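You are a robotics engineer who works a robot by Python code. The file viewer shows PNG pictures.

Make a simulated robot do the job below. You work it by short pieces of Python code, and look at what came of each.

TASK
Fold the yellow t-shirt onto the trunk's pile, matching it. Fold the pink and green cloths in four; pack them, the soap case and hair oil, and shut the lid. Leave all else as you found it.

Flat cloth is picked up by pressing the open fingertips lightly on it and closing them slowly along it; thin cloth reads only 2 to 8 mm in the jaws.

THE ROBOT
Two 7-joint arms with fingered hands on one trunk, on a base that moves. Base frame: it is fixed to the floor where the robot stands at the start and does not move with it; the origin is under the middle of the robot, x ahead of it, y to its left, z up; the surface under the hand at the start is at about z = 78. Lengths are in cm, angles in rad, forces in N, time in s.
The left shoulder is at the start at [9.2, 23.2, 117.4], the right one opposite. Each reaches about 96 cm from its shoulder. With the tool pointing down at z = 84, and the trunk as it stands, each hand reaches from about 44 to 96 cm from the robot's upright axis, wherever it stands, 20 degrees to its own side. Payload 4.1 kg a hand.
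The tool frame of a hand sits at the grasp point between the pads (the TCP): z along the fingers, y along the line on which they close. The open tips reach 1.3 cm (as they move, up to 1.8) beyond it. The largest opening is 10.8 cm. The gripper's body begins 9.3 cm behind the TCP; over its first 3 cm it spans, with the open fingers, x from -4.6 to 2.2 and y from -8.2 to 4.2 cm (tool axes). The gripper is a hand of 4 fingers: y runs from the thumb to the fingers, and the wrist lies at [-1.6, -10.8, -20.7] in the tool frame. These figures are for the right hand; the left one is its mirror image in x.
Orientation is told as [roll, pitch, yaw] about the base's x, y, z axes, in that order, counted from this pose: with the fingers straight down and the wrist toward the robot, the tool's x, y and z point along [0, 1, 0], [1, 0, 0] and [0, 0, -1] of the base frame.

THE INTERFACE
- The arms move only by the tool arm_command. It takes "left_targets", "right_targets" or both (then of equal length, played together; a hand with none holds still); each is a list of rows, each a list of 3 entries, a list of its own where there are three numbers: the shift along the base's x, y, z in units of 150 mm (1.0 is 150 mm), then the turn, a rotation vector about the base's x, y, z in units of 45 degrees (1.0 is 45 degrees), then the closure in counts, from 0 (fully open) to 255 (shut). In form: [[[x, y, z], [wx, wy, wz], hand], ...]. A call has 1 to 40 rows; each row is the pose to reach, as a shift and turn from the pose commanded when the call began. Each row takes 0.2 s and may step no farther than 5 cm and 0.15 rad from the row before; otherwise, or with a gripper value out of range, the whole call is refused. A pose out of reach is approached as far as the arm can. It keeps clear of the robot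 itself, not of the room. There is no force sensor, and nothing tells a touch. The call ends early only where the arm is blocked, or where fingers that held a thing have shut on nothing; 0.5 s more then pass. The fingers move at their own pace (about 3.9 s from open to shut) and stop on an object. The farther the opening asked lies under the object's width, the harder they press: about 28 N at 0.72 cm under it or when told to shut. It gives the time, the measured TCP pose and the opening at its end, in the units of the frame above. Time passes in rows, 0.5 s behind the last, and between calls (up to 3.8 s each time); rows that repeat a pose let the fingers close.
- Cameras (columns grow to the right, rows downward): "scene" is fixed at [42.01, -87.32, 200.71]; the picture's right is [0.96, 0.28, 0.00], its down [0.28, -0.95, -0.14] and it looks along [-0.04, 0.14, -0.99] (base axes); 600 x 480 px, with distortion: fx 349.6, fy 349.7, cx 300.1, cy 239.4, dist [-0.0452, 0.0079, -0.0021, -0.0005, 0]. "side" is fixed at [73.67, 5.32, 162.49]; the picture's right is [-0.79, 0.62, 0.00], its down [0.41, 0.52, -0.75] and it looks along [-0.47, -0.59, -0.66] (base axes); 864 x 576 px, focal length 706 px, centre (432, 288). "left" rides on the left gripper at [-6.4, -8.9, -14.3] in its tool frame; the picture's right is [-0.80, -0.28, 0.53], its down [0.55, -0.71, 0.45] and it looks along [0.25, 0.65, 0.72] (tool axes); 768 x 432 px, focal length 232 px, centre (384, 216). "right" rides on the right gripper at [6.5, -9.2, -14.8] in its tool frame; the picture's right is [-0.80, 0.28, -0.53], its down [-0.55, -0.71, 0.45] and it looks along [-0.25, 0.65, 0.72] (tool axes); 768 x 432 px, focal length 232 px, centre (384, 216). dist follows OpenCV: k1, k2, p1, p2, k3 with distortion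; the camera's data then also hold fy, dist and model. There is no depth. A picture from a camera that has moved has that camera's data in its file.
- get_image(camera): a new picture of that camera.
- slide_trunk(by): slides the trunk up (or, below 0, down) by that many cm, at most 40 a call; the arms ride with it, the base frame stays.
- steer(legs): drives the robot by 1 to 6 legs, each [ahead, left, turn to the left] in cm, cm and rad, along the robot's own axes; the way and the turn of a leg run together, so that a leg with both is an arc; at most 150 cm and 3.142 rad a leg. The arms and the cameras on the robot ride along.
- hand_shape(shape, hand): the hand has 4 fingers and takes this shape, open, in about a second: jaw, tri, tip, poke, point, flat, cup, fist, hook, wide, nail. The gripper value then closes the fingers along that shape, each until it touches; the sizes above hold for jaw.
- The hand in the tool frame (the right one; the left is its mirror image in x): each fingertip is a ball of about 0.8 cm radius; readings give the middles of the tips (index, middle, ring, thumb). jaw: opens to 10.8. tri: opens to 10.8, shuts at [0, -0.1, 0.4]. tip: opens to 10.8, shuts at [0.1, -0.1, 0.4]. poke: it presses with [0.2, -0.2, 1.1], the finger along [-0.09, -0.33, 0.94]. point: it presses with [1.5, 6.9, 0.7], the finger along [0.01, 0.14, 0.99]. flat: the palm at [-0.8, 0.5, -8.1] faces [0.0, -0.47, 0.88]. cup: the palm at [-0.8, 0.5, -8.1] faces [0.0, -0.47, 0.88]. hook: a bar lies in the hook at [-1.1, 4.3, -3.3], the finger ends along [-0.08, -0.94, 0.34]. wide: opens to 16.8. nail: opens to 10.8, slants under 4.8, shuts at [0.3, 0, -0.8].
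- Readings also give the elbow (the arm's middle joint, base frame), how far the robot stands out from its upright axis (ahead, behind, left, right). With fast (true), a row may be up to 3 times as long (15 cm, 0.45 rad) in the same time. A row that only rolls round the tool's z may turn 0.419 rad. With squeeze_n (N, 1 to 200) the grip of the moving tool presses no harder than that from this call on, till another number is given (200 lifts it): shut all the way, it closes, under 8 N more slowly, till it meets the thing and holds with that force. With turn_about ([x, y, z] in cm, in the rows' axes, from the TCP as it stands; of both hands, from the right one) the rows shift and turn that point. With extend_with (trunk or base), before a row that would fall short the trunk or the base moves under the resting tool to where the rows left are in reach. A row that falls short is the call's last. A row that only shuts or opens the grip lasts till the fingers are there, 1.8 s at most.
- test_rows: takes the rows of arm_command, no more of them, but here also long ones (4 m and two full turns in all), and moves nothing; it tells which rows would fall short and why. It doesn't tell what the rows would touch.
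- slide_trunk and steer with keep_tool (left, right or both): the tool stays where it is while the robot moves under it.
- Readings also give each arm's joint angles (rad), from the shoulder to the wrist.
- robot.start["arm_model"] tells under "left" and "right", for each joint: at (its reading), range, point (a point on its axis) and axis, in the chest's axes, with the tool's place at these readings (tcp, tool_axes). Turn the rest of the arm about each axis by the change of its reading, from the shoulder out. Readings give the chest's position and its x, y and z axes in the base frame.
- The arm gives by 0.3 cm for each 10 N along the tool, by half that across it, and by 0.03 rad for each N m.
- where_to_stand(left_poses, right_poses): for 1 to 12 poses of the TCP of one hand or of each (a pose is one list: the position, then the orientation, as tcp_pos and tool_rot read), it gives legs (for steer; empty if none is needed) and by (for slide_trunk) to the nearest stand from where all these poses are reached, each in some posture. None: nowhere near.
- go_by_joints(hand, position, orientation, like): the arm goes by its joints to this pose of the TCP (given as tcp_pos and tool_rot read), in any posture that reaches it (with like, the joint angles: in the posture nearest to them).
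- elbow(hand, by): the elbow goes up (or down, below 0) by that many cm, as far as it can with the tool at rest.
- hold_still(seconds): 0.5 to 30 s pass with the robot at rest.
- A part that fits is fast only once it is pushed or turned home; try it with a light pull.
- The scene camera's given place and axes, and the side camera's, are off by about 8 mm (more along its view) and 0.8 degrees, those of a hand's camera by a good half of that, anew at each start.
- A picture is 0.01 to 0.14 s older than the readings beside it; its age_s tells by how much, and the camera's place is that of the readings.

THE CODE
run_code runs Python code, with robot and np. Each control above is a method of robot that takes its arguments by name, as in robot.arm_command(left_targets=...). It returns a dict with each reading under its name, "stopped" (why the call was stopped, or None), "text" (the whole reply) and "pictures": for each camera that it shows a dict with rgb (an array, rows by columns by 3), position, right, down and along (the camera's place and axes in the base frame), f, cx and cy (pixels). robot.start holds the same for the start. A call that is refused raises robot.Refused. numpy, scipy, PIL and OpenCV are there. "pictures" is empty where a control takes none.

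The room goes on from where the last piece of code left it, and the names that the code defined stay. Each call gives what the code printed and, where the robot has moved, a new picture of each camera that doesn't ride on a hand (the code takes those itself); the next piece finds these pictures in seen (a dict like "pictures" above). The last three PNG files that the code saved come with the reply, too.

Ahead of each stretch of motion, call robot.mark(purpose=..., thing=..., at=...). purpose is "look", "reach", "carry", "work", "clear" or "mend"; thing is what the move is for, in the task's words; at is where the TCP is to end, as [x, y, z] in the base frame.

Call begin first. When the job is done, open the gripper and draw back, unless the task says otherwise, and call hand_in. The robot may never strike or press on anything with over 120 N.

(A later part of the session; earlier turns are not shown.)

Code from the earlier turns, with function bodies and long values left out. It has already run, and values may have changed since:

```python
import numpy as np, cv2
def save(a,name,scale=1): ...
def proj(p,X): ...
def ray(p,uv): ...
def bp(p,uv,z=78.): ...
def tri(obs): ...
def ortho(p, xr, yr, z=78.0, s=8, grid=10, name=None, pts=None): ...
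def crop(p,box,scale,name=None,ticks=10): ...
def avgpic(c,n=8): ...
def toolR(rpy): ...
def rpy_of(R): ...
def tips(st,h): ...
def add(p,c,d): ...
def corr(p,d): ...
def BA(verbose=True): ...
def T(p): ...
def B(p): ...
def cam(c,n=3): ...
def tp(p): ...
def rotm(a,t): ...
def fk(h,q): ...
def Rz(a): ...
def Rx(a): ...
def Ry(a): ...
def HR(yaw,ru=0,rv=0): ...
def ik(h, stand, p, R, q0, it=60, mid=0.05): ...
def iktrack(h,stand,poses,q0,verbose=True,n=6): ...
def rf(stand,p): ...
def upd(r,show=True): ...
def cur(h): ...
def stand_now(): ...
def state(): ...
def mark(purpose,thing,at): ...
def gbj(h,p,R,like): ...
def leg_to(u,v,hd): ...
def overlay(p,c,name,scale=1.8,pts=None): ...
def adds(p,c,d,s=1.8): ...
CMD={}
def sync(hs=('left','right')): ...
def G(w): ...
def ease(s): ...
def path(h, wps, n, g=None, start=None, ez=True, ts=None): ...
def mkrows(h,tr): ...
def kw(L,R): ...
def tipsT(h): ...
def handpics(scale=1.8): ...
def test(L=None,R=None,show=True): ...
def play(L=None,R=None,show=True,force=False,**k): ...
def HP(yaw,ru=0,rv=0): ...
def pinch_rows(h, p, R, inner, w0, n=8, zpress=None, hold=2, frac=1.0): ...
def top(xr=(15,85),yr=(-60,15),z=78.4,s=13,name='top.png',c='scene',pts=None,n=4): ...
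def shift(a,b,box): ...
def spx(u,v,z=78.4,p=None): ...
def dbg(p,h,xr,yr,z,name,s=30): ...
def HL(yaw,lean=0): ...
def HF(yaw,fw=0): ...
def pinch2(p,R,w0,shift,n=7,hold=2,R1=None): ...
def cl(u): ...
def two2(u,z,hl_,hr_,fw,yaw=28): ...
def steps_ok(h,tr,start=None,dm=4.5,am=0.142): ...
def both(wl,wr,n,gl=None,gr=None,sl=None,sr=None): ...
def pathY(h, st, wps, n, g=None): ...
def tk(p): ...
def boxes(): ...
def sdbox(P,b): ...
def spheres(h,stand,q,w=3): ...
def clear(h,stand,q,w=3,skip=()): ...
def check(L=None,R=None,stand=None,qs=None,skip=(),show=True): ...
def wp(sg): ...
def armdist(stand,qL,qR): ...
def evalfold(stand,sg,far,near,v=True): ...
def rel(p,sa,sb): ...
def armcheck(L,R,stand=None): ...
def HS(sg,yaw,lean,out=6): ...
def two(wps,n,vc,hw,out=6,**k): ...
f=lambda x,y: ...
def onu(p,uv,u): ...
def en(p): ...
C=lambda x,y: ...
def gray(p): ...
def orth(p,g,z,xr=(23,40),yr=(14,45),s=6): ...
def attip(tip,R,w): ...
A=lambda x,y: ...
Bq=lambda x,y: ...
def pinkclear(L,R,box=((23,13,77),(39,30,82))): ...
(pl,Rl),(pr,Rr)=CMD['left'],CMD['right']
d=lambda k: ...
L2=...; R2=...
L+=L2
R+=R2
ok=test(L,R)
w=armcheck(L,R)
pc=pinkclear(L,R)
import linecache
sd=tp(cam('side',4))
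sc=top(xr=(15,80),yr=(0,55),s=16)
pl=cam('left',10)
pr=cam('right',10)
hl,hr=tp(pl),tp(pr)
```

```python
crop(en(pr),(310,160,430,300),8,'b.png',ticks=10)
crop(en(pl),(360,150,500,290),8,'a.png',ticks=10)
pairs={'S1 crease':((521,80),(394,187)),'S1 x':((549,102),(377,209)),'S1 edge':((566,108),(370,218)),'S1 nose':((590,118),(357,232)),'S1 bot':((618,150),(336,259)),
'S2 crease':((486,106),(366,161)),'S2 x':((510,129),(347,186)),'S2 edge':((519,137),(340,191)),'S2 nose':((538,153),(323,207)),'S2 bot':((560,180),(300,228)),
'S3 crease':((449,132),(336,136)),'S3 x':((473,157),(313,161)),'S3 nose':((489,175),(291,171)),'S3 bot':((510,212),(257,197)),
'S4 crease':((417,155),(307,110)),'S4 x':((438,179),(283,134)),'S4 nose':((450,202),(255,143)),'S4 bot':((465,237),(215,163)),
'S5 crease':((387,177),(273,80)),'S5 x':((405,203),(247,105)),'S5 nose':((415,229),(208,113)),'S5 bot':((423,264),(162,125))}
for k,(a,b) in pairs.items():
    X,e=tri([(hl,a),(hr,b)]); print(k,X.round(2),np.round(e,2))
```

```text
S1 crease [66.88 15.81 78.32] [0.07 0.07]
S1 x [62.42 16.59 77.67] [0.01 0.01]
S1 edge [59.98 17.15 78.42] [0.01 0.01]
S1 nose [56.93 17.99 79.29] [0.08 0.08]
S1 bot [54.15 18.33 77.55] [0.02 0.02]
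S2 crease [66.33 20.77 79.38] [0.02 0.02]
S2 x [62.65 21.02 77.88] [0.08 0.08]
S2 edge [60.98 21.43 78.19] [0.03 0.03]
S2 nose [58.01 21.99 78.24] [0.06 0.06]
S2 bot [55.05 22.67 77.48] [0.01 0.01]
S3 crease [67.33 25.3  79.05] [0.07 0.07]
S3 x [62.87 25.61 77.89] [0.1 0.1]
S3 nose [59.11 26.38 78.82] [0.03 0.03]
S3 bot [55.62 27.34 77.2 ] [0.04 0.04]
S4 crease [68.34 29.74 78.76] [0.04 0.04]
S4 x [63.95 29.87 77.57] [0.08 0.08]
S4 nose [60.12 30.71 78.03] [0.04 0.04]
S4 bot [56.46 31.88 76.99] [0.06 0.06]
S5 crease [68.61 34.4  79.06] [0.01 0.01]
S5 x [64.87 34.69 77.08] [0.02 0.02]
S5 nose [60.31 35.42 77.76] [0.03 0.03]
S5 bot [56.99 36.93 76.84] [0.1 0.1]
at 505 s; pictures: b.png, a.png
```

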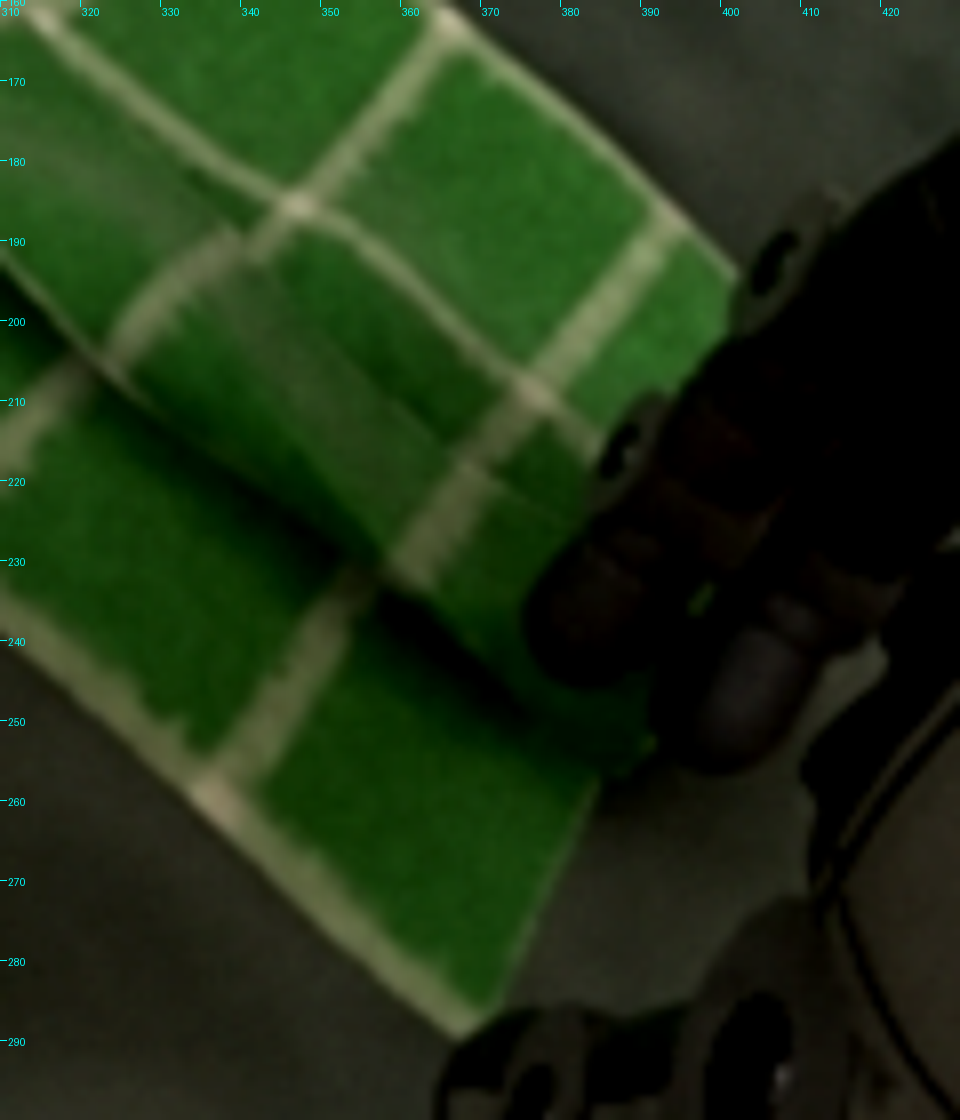

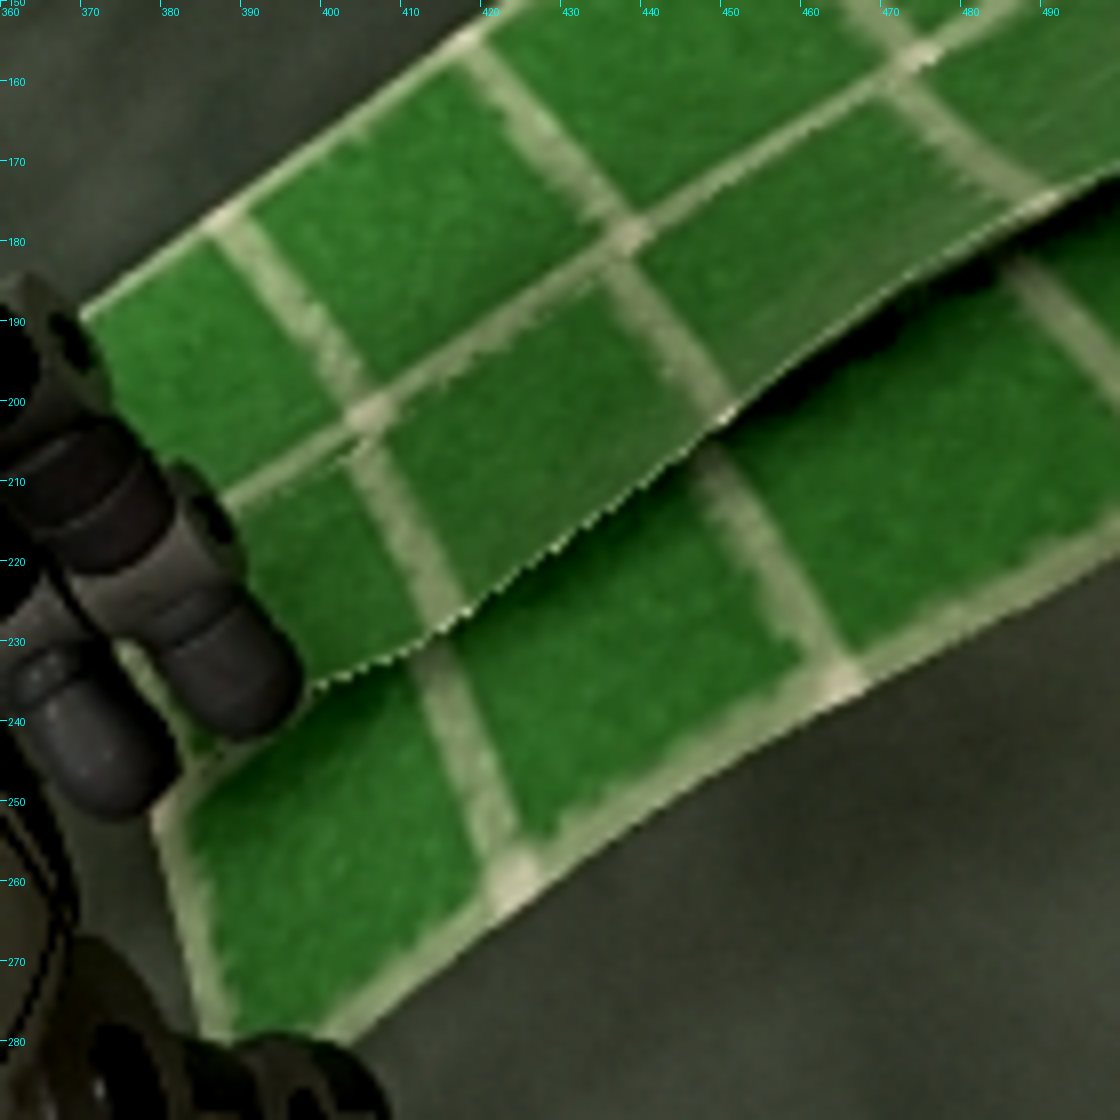

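```python
ks=[k for k in linecache.cache if k.startswith('code')]
ks=sorted(ks,key=lambda k:int(k[4:]))
print(ks[-1])
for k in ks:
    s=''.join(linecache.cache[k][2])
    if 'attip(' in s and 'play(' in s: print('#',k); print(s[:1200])
def onv(p,uv,v):
    dd=ray(p,uv); return p['position']+dd*(v-p['position'][1])/dd[1]
for uv,v in(((566,108),17.3),((586,92),15.4),((604,79),14.2),((617,72),13.4),((634,92),13.9),((590,71),12.6),((693,115),14.2),((633,96),13.5)): print(uv,onv(hl,uv,v).round(2),bp(hl,uv,78.1).round(2))
ortho(tp(cam('scene',12)),(50,70),(8,28),z=78.8,s=45,grid=2,name='a.png')
```

```text
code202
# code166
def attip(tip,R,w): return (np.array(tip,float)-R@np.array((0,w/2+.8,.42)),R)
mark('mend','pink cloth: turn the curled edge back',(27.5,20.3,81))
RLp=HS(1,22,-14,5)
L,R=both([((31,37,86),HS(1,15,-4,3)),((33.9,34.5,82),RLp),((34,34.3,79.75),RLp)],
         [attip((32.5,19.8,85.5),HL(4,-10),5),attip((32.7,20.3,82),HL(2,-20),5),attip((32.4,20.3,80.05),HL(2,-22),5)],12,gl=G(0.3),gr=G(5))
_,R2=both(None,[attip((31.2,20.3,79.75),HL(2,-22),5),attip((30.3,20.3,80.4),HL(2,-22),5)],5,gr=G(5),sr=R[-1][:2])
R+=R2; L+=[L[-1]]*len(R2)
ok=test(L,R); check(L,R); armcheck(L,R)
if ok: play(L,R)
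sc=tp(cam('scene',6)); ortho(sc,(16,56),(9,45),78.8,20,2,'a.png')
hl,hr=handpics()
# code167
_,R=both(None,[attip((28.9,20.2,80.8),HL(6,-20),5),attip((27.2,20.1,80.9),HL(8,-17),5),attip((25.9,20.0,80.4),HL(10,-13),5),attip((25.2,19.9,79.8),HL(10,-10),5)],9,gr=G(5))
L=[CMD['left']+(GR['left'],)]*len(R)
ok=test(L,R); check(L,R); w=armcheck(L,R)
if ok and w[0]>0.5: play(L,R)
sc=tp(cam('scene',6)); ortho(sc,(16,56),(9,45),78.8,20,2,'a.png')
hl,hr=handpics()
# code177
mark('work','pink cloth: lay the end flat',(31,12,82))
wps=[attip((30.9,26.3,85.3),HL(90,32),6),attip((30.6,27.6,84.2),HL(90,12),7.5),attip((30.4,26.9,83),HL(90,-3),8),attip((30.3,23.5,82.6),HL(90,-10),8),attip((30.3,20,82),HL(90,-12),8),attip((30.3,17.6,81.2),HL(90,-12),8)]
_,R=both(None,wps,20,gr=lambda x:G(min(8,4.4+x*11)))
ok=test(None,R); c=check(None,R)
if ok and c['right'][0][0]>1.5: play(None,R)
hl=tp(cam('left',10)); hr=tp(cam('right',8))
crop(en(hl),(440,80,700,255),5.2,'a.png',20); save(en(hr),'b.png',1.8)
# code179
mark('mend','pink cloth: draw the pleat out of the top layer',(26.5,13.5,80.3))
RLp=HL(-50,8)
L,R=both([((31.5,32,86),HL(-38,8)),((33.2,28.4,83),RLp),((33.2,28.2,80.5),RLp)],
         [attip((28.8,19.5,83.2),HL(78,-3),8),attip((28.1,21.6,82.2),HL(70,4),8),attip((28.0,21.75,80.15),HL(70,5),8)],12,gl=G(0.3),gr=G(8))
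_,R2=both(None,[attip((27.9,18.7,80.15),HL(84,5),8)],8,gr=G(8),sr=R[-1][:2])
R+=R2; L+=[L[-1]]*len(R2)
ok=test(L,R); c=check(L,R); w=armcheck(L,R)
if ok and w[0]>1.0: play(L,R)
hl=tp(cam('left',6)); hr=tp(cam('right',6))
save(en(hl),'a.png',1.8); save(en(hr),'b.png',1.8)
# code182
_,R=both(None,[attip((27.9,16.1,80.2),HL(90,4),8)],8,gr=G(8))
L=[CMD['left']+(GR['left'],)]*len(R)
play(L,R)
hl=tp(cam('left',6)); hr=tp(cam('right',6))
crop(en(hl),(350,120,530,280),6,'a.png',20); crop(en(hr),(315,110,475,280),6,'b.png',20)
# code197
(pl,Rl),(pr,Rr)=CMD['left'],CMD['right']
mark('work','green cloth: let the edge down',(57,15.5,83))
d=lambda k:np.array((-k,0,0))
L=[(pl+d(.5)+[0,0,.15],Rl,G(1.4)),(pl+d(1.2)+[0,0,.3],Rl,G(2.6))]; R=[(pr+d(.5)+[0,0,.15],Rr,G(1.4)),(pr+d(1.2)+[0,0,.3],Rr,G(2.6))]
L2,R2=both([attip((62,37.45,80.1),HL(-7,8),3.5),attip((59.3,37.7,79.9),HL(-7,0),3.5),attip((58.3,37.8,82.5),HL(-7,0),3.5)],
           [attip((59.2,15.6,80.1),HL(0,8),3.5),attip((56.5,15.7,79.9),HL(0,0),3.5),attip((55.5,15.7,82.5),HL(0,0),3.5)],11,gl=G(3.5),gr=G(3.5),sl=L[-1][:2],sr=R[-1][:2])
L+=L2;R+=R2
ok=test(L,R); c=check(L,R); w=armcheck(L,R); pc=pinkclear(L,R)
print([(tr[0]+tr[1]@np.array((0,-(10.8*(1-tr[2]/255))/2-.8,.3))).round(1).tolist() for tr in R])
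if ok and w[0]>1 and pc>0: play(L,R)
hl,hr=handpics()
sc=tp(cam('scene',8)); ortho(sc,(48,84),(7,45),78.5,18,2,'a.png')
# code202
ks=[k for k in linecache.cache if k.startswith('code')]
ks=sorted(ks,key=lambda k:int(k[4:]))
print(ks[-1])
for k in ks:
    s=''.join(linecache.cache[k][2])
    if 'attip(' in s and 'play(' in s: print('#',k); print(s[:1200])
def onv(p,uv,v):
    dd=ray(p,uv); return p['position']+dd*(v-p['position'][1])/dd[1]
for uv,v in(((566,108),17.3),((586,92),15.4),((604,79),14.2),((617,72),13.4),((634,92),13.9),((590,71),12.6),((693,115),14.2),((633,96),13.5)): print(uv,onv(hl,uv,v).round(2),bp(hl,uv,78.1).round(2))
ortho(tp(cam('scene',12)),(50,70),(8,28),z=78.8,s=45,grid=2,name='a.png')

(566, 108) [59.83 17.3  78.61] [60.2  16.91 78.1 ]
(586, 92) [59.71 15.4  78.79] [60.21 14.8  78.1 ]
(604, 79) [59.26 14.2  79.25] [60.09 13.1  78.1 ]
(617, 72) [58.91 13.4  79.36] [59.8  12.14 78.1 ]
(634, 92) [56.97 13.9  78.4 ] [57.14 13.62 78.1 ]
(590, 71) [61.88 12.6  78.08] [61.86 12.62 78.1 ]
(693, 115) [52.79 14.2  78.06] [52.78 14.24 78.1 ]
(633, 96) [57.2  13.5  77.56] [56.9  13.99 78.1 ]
at 505 s; pictures: a.png
```

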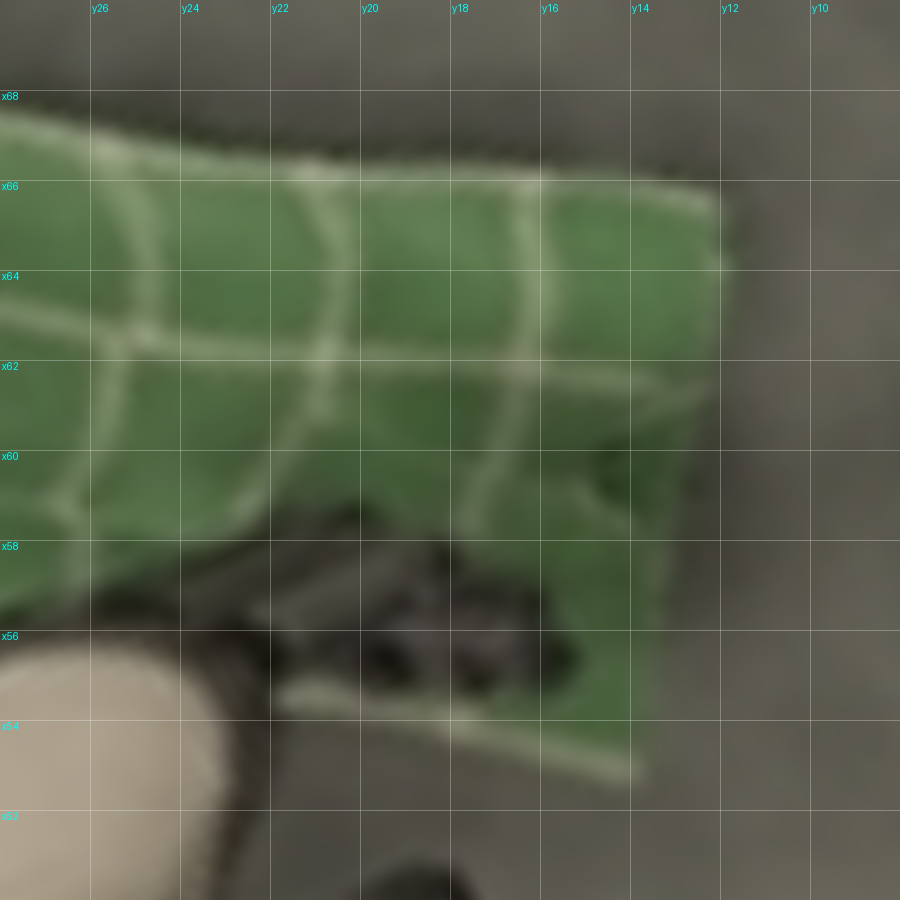

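```python
mark('mend','green cloth: turn the curled edge back',(55,13.5,80.3))
_,R=both(None,[attip((59.5,13.2,82.8),HL(-3,-10),5),attip((61.2,12.4,81.0),HL(-5,-17),5),attip((60.8,12.4,79.25),HL(-5,-20),5)],9,gr=G(5))
_,R2=both(None,[attip((58.9,12.6,79.15),HL(-5,-20),5),attip((57.4,13.6,79.3),HL(-6,-20),5)],7,gr=G(5),sr=R[-1][:2])
R+=R2
ok=test(None,R); c=check(None,R); w=armcheck(None,R); pc=pinkclear(None,R)
if ok and w[0]>1 and pc>0: play(None,R)
print(tipsT('right'))
pl=cam('left',8); pr=cam('right',8); hl,hr=tp(pl),tp(pr)
crop(en(pl),(440,20,720,230),5,'a.png',ticks=20)
crop(en(pr),(200,80,480,300),5,'b.png',ticks=20)
ortho(tp(cam('scene',8)),(46,74),(6,44),z=78.8,s=24,grid=2,name='c.png')
```

```text
TEST: every row is in reach
 check right (8.2, 'palm', 'table', 10) min|q6| 1.34 end q [ 0.51  0.43 -1.01  1.64  0.38 -1.43  1.23] elb [ 29. -13. 106.] err 0.0
 arms (5.9, 'cam', 'cam', 0)
 pink {'right': (9.7, 'thumb', 0)}
t 508.5 stopped None stand [ -0.52  22.04   1.84 136.07]
  left [55.74 38.15 82.96] rpy [-0.1 -0.1 -7. ] w 3.44 q [ 0.28  0.48 -0.83  1.77  0.05 -1.12  0.86] elb [ 18.  62. 103.]
  right [54.44 13.92 80.86] rpy [-0.1 20.  -6.1] w 4.58 q [ 0.5   0.43 -1.    1.65  0.37 -1.44  1.23] elb [ 29. -13. 106.]
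   right meas-cmd [-0.02  0.01  0.04] tips [[0.75, 3.29, 0.38], [-0.93, 3.16, 0.43], [-2.71, 3.3, -0.03], [-0.3, -3.36, 0.34]]
[[57.46 14.35 79.38]
 [57.14 12.7  79.38]
 [57.24 10.9  79.76]
 [51.15 13.97 81.69]]
at 508 s; pictures: scene, side, a.png, b.png, c.png
```

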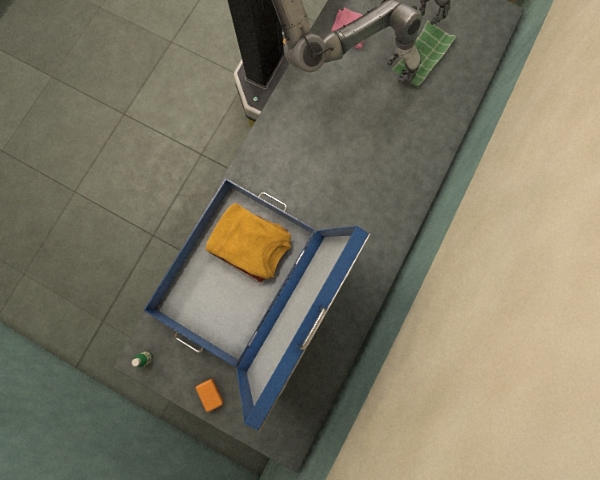

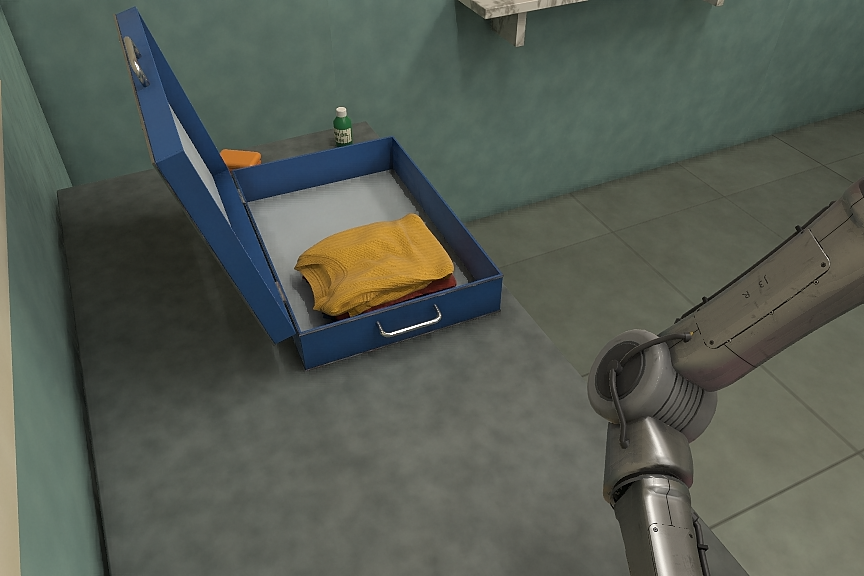

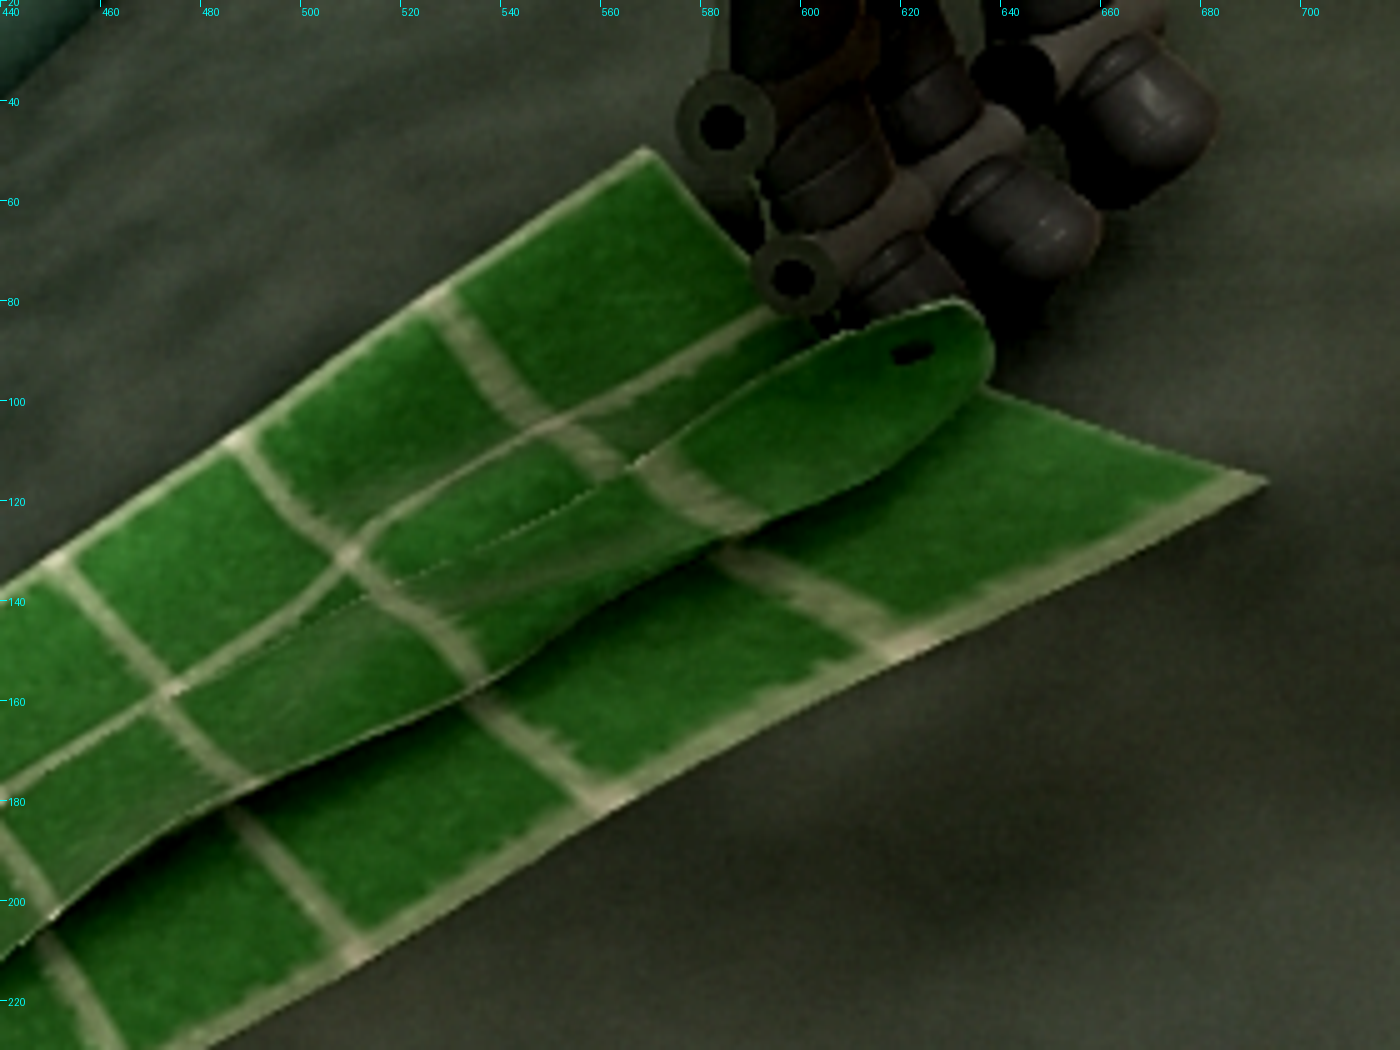

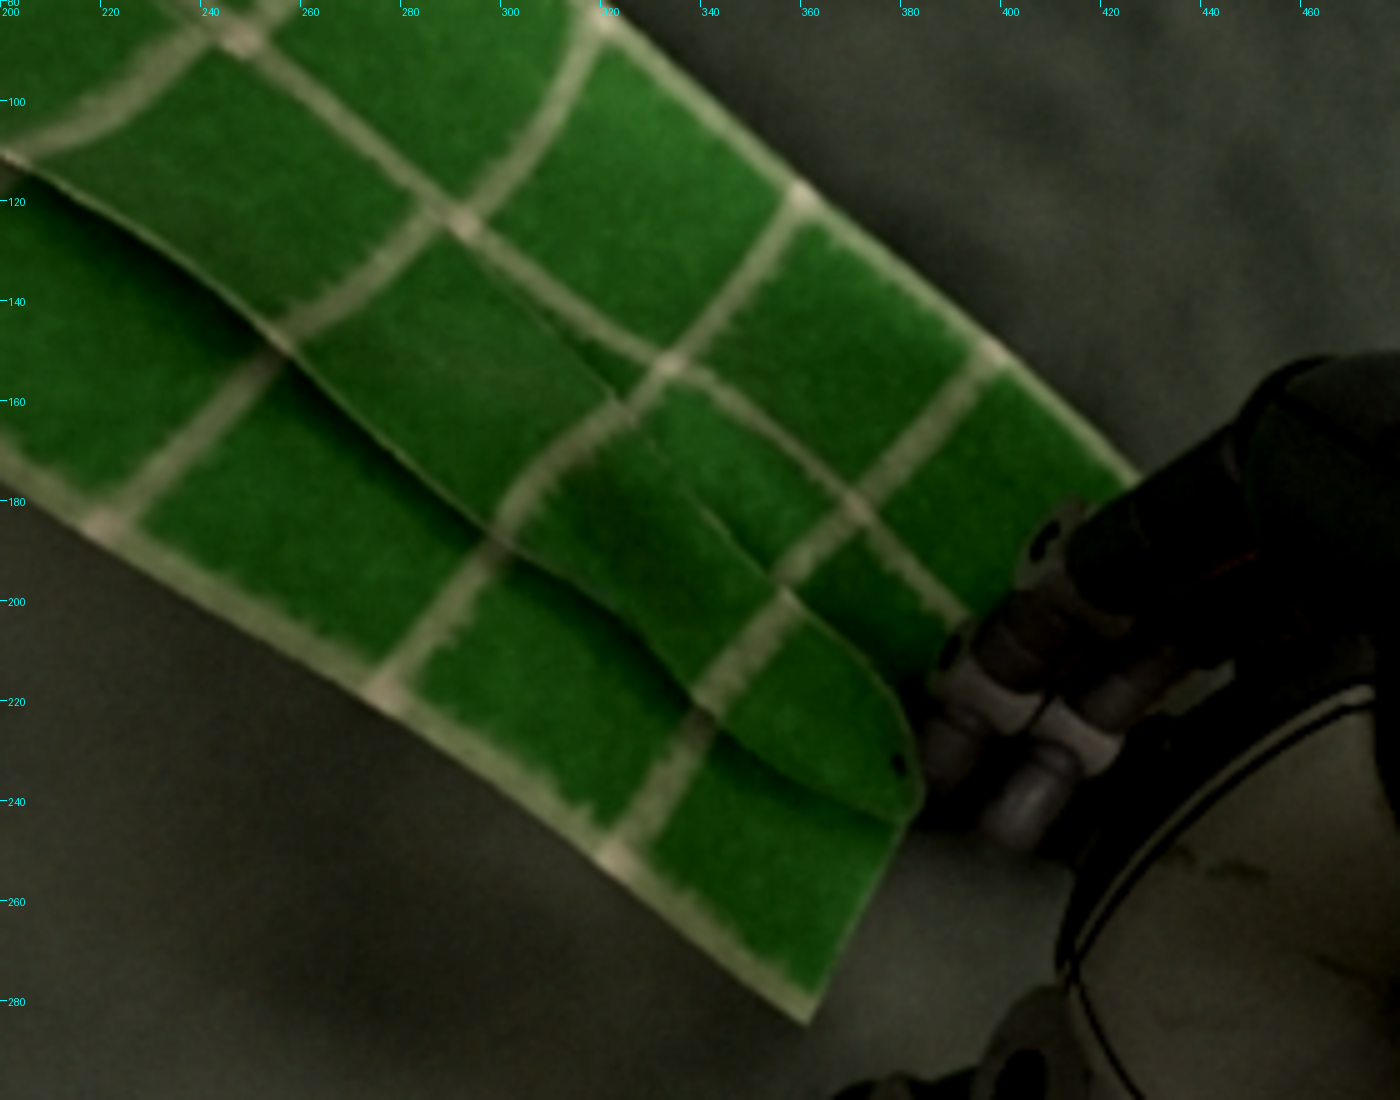

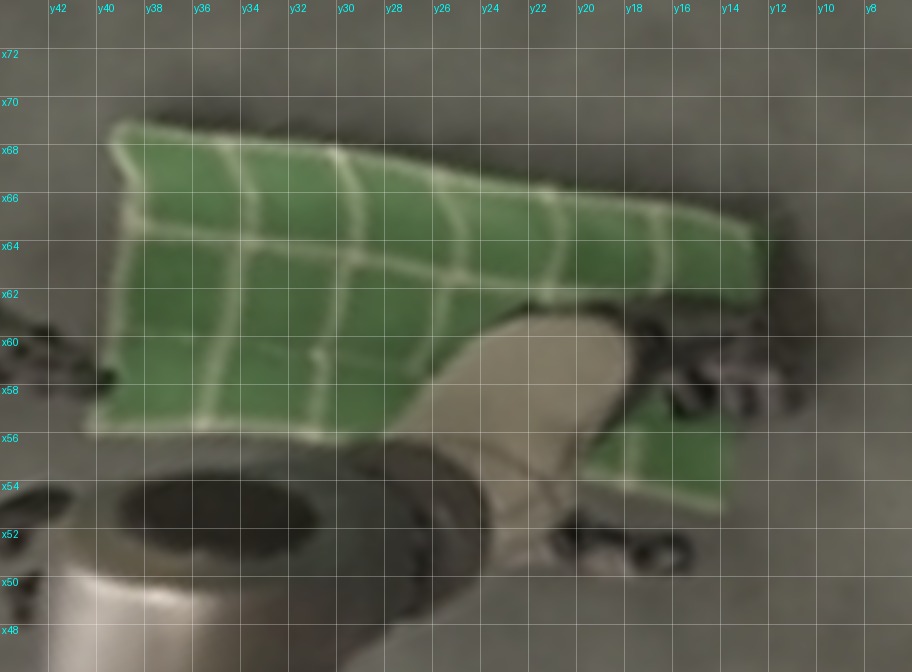

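```python
pl=cam('left',16); pr=cam('right',16); hl,hr=tp(pl),tp(pr)
def gam(p,g=0.55,k=1.0):
    a=p['rgb'].astype(float)/255; a=np.clip((a*k)**g,0,1); return (a*255).astype(np.uint8)
crop(gam(pl,.7,2.2),(555,55,675,145),10,'a.png',ticks=10)
crop(gam(pr,.7,3),(325,175,425,275),10,'b.png',ticks=10)
print(proj(hl,tipsT('right')),proj(hr,tipsT('right')))
for k,(a,b) in {'S1 edge':((566,112),(357,198)),'S1 nose':((588,126),(340,222)),'spot':((622,90),(379.5,232.5)),'S1 bot':((618,150),(324,252)),'S1x':((549,106),(371,181)),'corner bot':((693,116),(361,284)),'S2 edge':((517,138),(325,162)),'S2 nose':((536,156),(299,187))}.items():
    X,e=tri([(hl,a),(hr,b)]); print(k,X.round(2),np.round(e,2))
```

```text
[[625.71  84.13]
 [649.63  69.92]
 [671.97  47.83]
 [763.74  72.33]] [[385.95 231.92]
 [400.32 243.25]
 [419.17 250.4 ]
 [372.25 311.17]]
S1 edge [59.23 17.87 78.87] [0.09 0.09]
S1 nose [56.66 18.33 78.9 ] [0.14 0.14]
spot [57.19 14.9  79.37] [0.05 0.05]
S1 bot [54.06 18.27 77.54] [0.15 0.15]
S1x [61.83 17.16 77.88] [0.05 0.05]
corner bot [52.74 14.26 78.02] [0.04 0.04]
S2 edge [60.99 21.65 78.18] [0.04 0.04]
S2 nose [57.74 22.45 78.54] [0.06 0.06]
at 508 s; pictures: a.png, b.png
```

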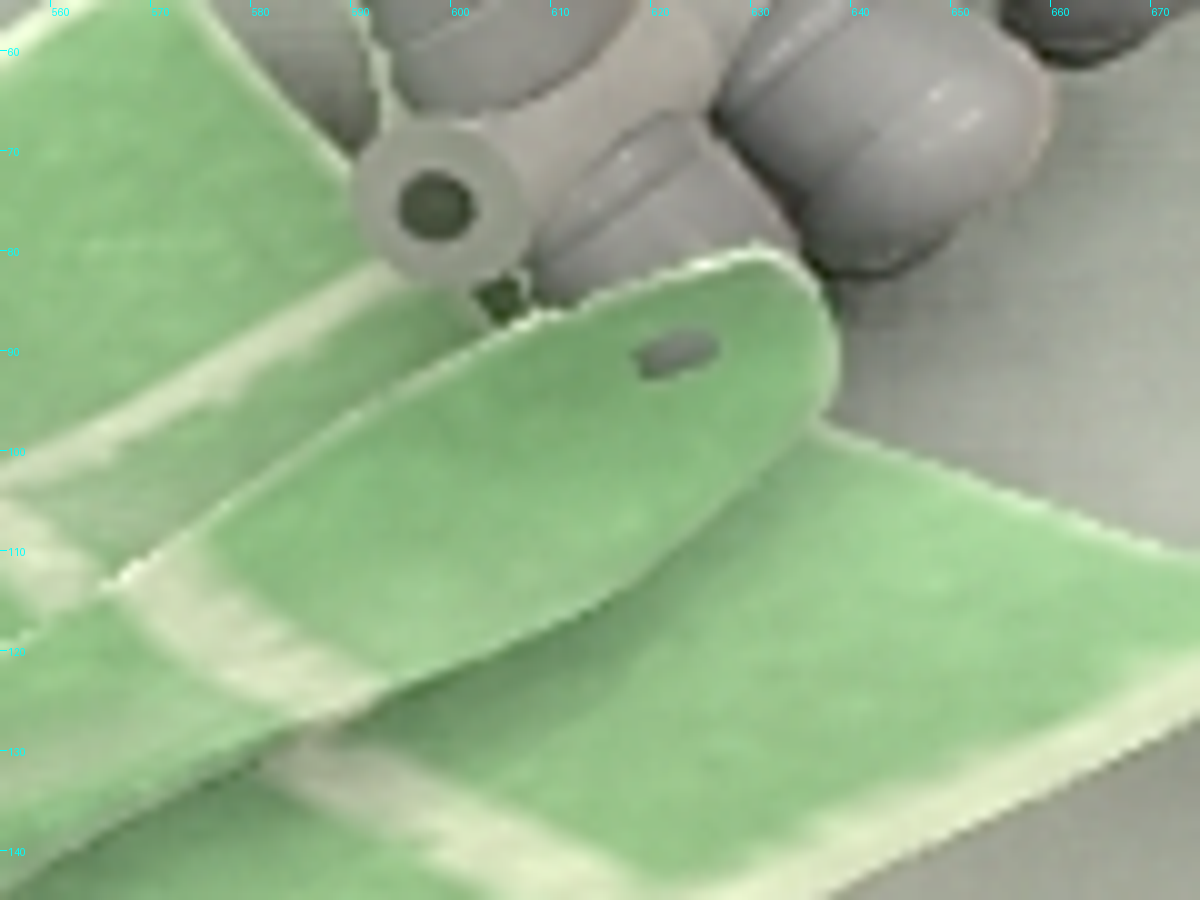

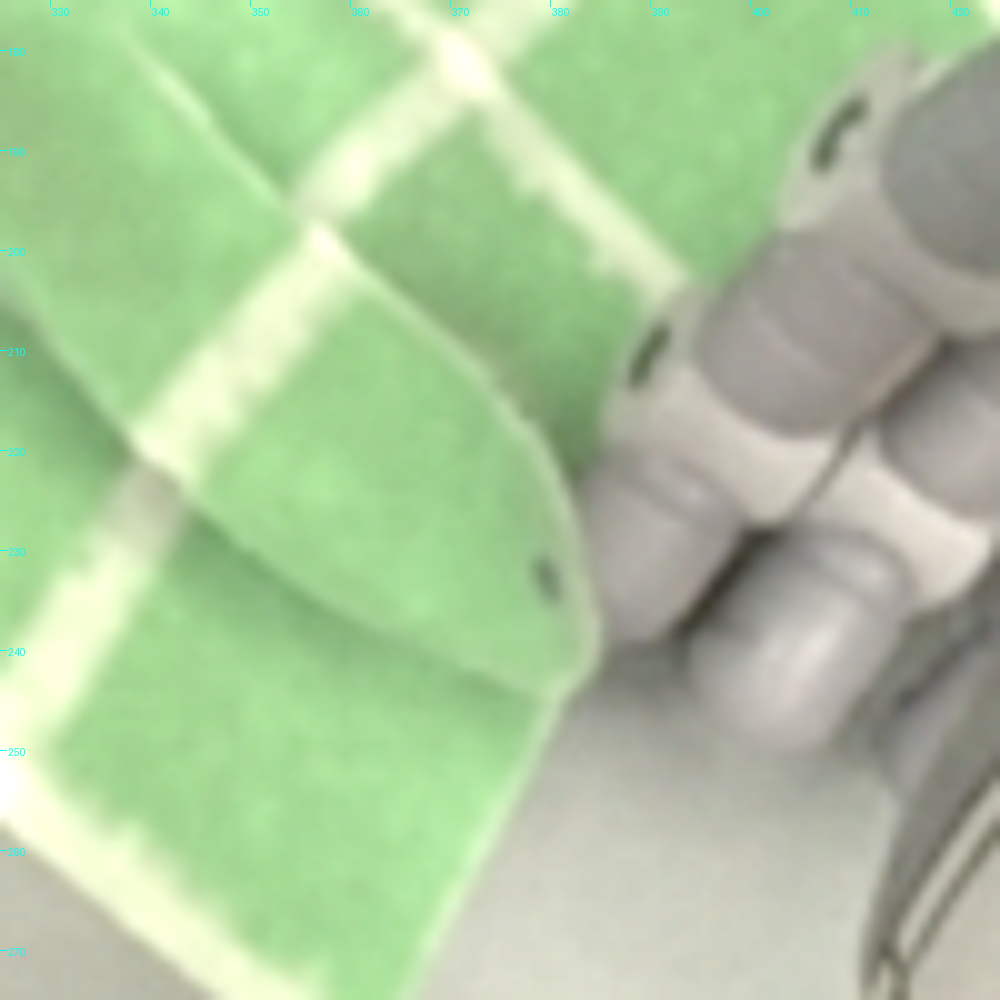

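```python
_,R=both(None,[attip((57.4,13.8,80.4),HL(-6,-20),5),attip((57.1,14.4,81.3),HL(-6,-20),5)],6,gr=G(5))
play(None,R)
def look(bl=(500,20,720,200),br=(280,130,460,310),n=10):
    global hl,hr,pl,pr
    pl=cam('left',n); pr=cam('right',n); hl,hr=tp(pl),tp(pr)
    crop(gam(pl,.75,1.9),bl,1300/(bl[2]-bl[0]),'a.png',ticks=20)
    crop(gam(pr,.75,2.2),br,1100/(br[2]-br[0]),'b.png',ticks=20)
look(); print(tipsT('right'))
```

```text
t 509.9 stopped None stand [ -0.52  22.04   1.84 136.07]
  left [55.73 38.13 82.96] rpy [-0.1 -0.1 -7. ] w 3.44 q [ 0.28  0.48 -0.83  1.77  0.05 -1.12  0.86] elb [ 18.  62. 103.]
  right [54.12 14.78 82.87] rpy [-0.1 20.  -6. ] w 4.58 q [ 0.51  0.43 -0.99  1.7   0.38 -1.5   1.24] elb [ 29. -13. 106.]
   right meas-cmd [-0.04  0.08  0.05] tips [[0.75, 3.29, 0.38], [-0.93, 3.16, 0.43], [-2.71, 3.3, -0.03], [-0.3, -3.36, 0.34]]
[[57.14 15.22 81.39]
 [56.83 13.56 81.39]
 [56.93 11.76 81.77]
 [50.83 14.83 83.7 ]]
at 510 s; pictures: scene, side, a.png, b.png
```

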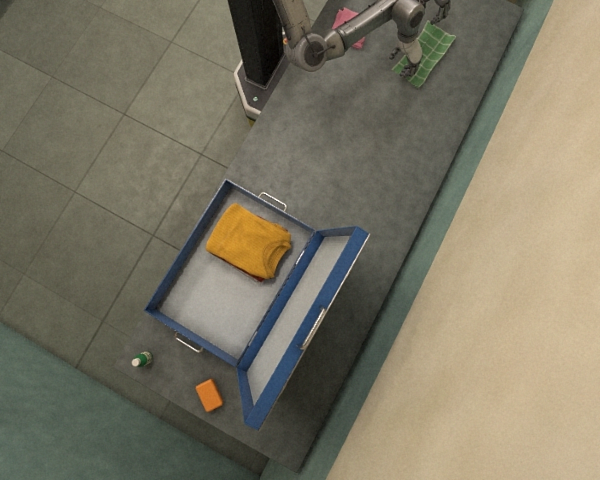

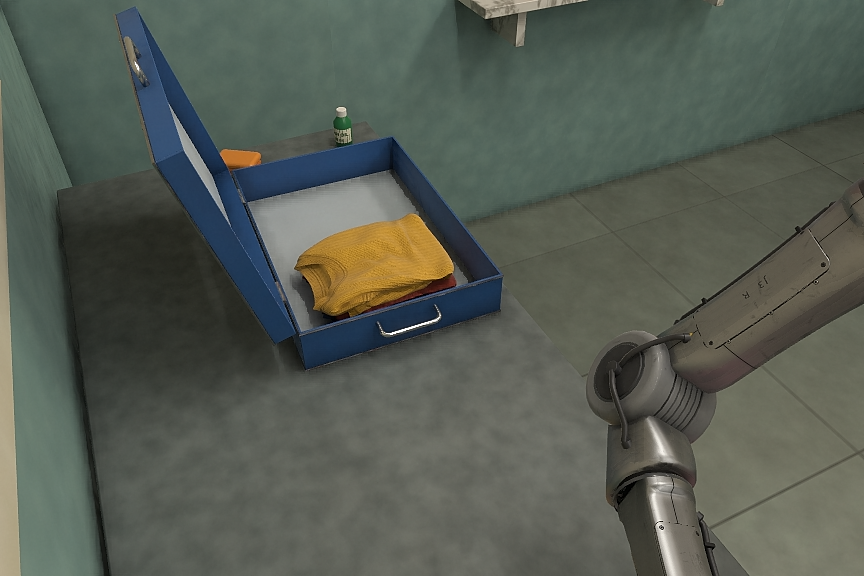

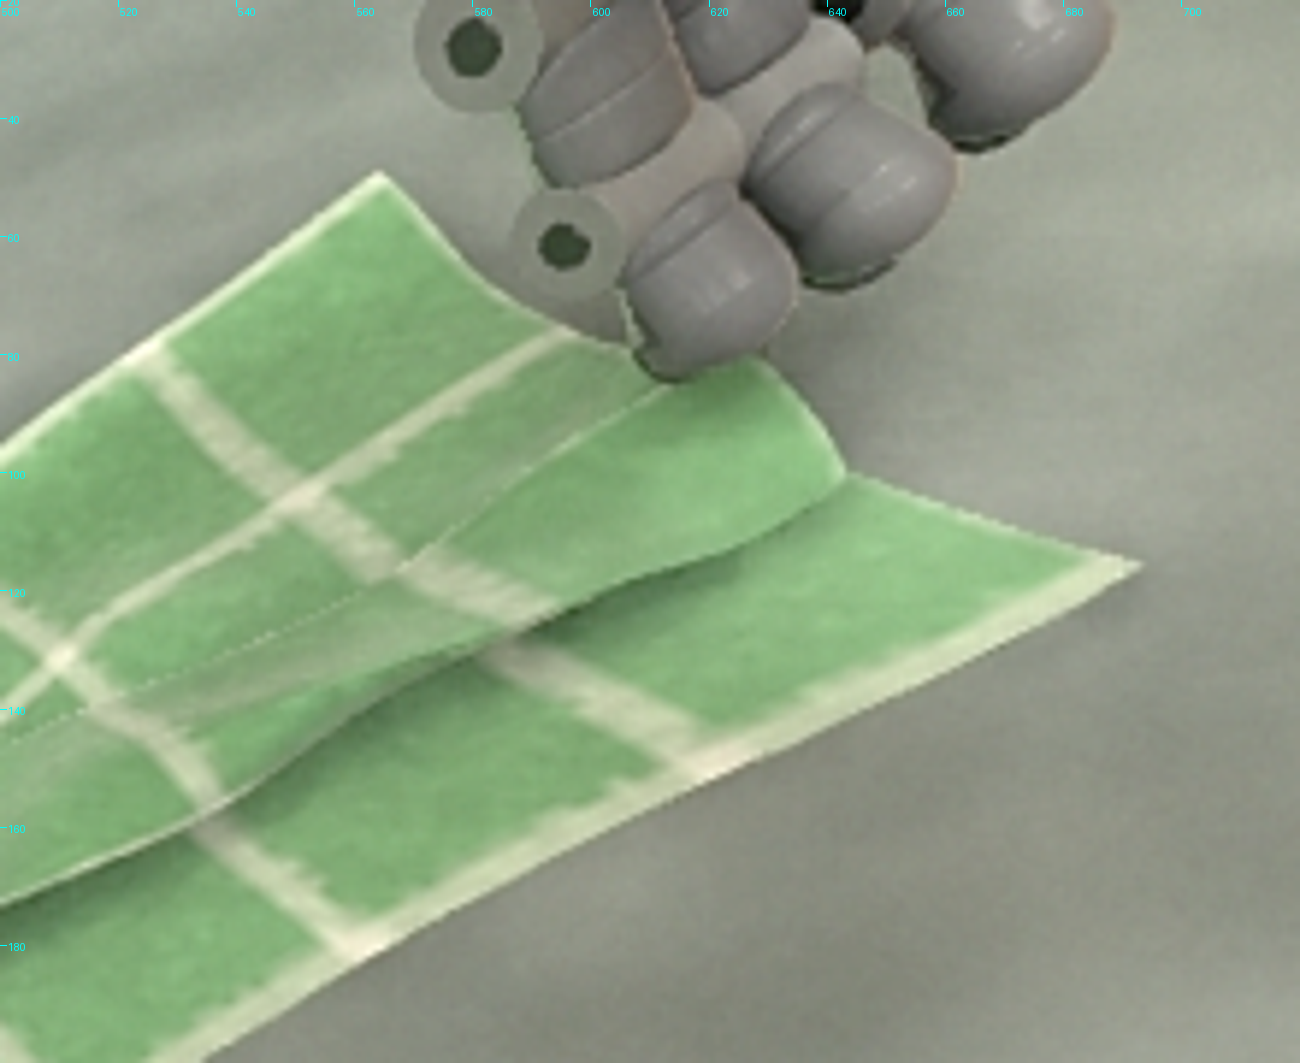

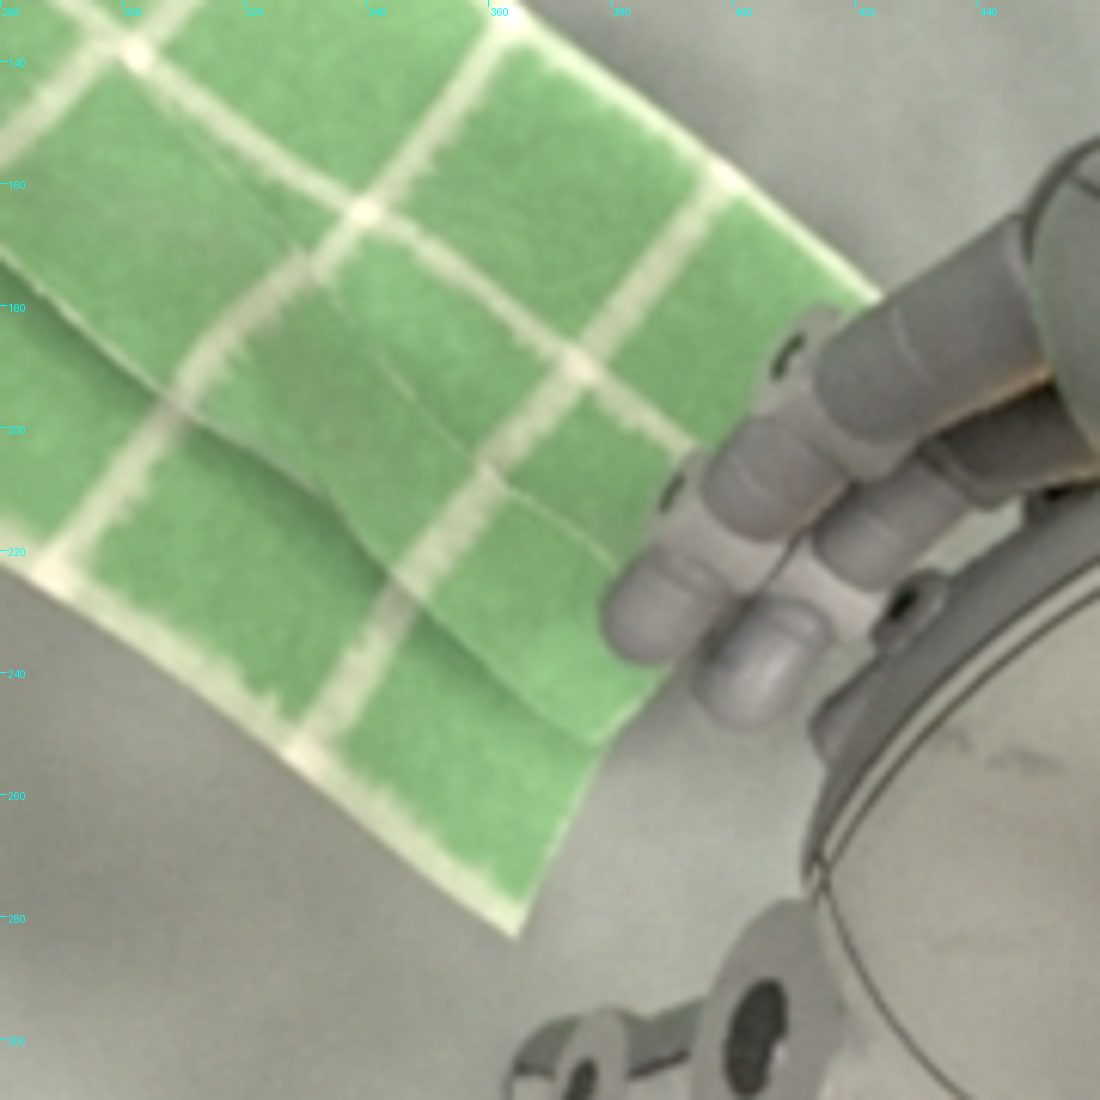

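```python
ortho(dict(hl,rgb=gam(pl,.75,1.9)),(52,72),(10,43),z=78.5,s=40,grid=2,name='a.png')
ortho(dict(hr,rgb=gam(pr,.75,2.2)),(52,72),(10,43),z=78.5,s=40,grid=2,name='b.png')
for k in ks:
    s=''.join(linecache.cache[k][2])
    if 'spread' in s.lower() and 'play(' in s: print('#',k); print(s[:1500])
```

```text
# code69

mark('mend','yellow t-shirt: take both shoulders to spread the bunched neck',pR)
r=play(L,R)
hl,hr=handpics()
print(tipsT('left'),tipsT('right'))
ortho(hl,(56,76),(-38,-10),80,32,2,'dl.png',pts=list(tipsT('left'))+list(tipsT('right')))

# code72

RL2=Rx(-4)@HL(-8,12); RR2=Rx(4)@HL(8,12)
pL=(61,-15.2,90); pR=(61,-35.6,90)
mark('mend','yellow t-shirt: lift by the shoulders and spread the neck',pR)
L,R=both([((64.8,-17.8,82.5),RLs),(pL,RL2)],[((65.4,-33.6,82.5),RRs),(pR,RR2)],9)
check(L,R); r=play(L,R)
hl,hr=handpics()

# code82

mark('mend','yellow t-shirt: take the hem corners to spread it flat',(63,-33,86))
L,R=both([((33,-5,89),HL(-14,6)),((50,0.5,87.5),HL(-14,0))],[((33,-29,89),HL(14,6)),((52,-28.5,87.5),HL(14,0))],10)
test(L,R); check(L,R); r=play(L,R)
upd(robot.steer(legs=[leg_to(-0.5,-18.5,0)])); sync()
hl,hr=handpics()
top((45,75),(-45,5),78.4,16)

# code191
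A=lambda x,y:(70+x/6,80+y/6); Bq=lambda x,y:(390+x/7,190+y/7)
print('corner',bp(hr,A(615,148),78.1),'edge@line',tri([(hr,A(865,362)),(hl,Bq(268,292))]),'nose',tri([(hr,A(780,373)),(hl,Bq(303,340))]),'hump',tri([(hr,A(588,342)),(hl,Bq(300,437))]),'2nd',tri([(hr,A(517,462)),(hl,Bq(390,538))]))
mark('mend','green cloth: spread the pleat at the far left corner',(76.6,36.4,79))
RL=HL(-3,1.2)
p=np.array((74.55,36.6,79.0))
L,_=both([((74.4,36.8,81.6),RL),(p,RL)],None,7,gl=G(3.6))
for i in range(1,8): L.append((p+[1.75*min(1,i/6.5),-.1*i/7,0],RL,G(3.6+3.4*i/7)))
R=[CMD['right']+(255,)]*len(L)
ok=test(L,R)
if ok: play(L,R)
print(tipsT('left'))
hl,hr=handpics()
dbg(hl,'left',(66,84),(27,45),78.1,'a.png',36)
at 510 s; pictures: a.png, b.png
```

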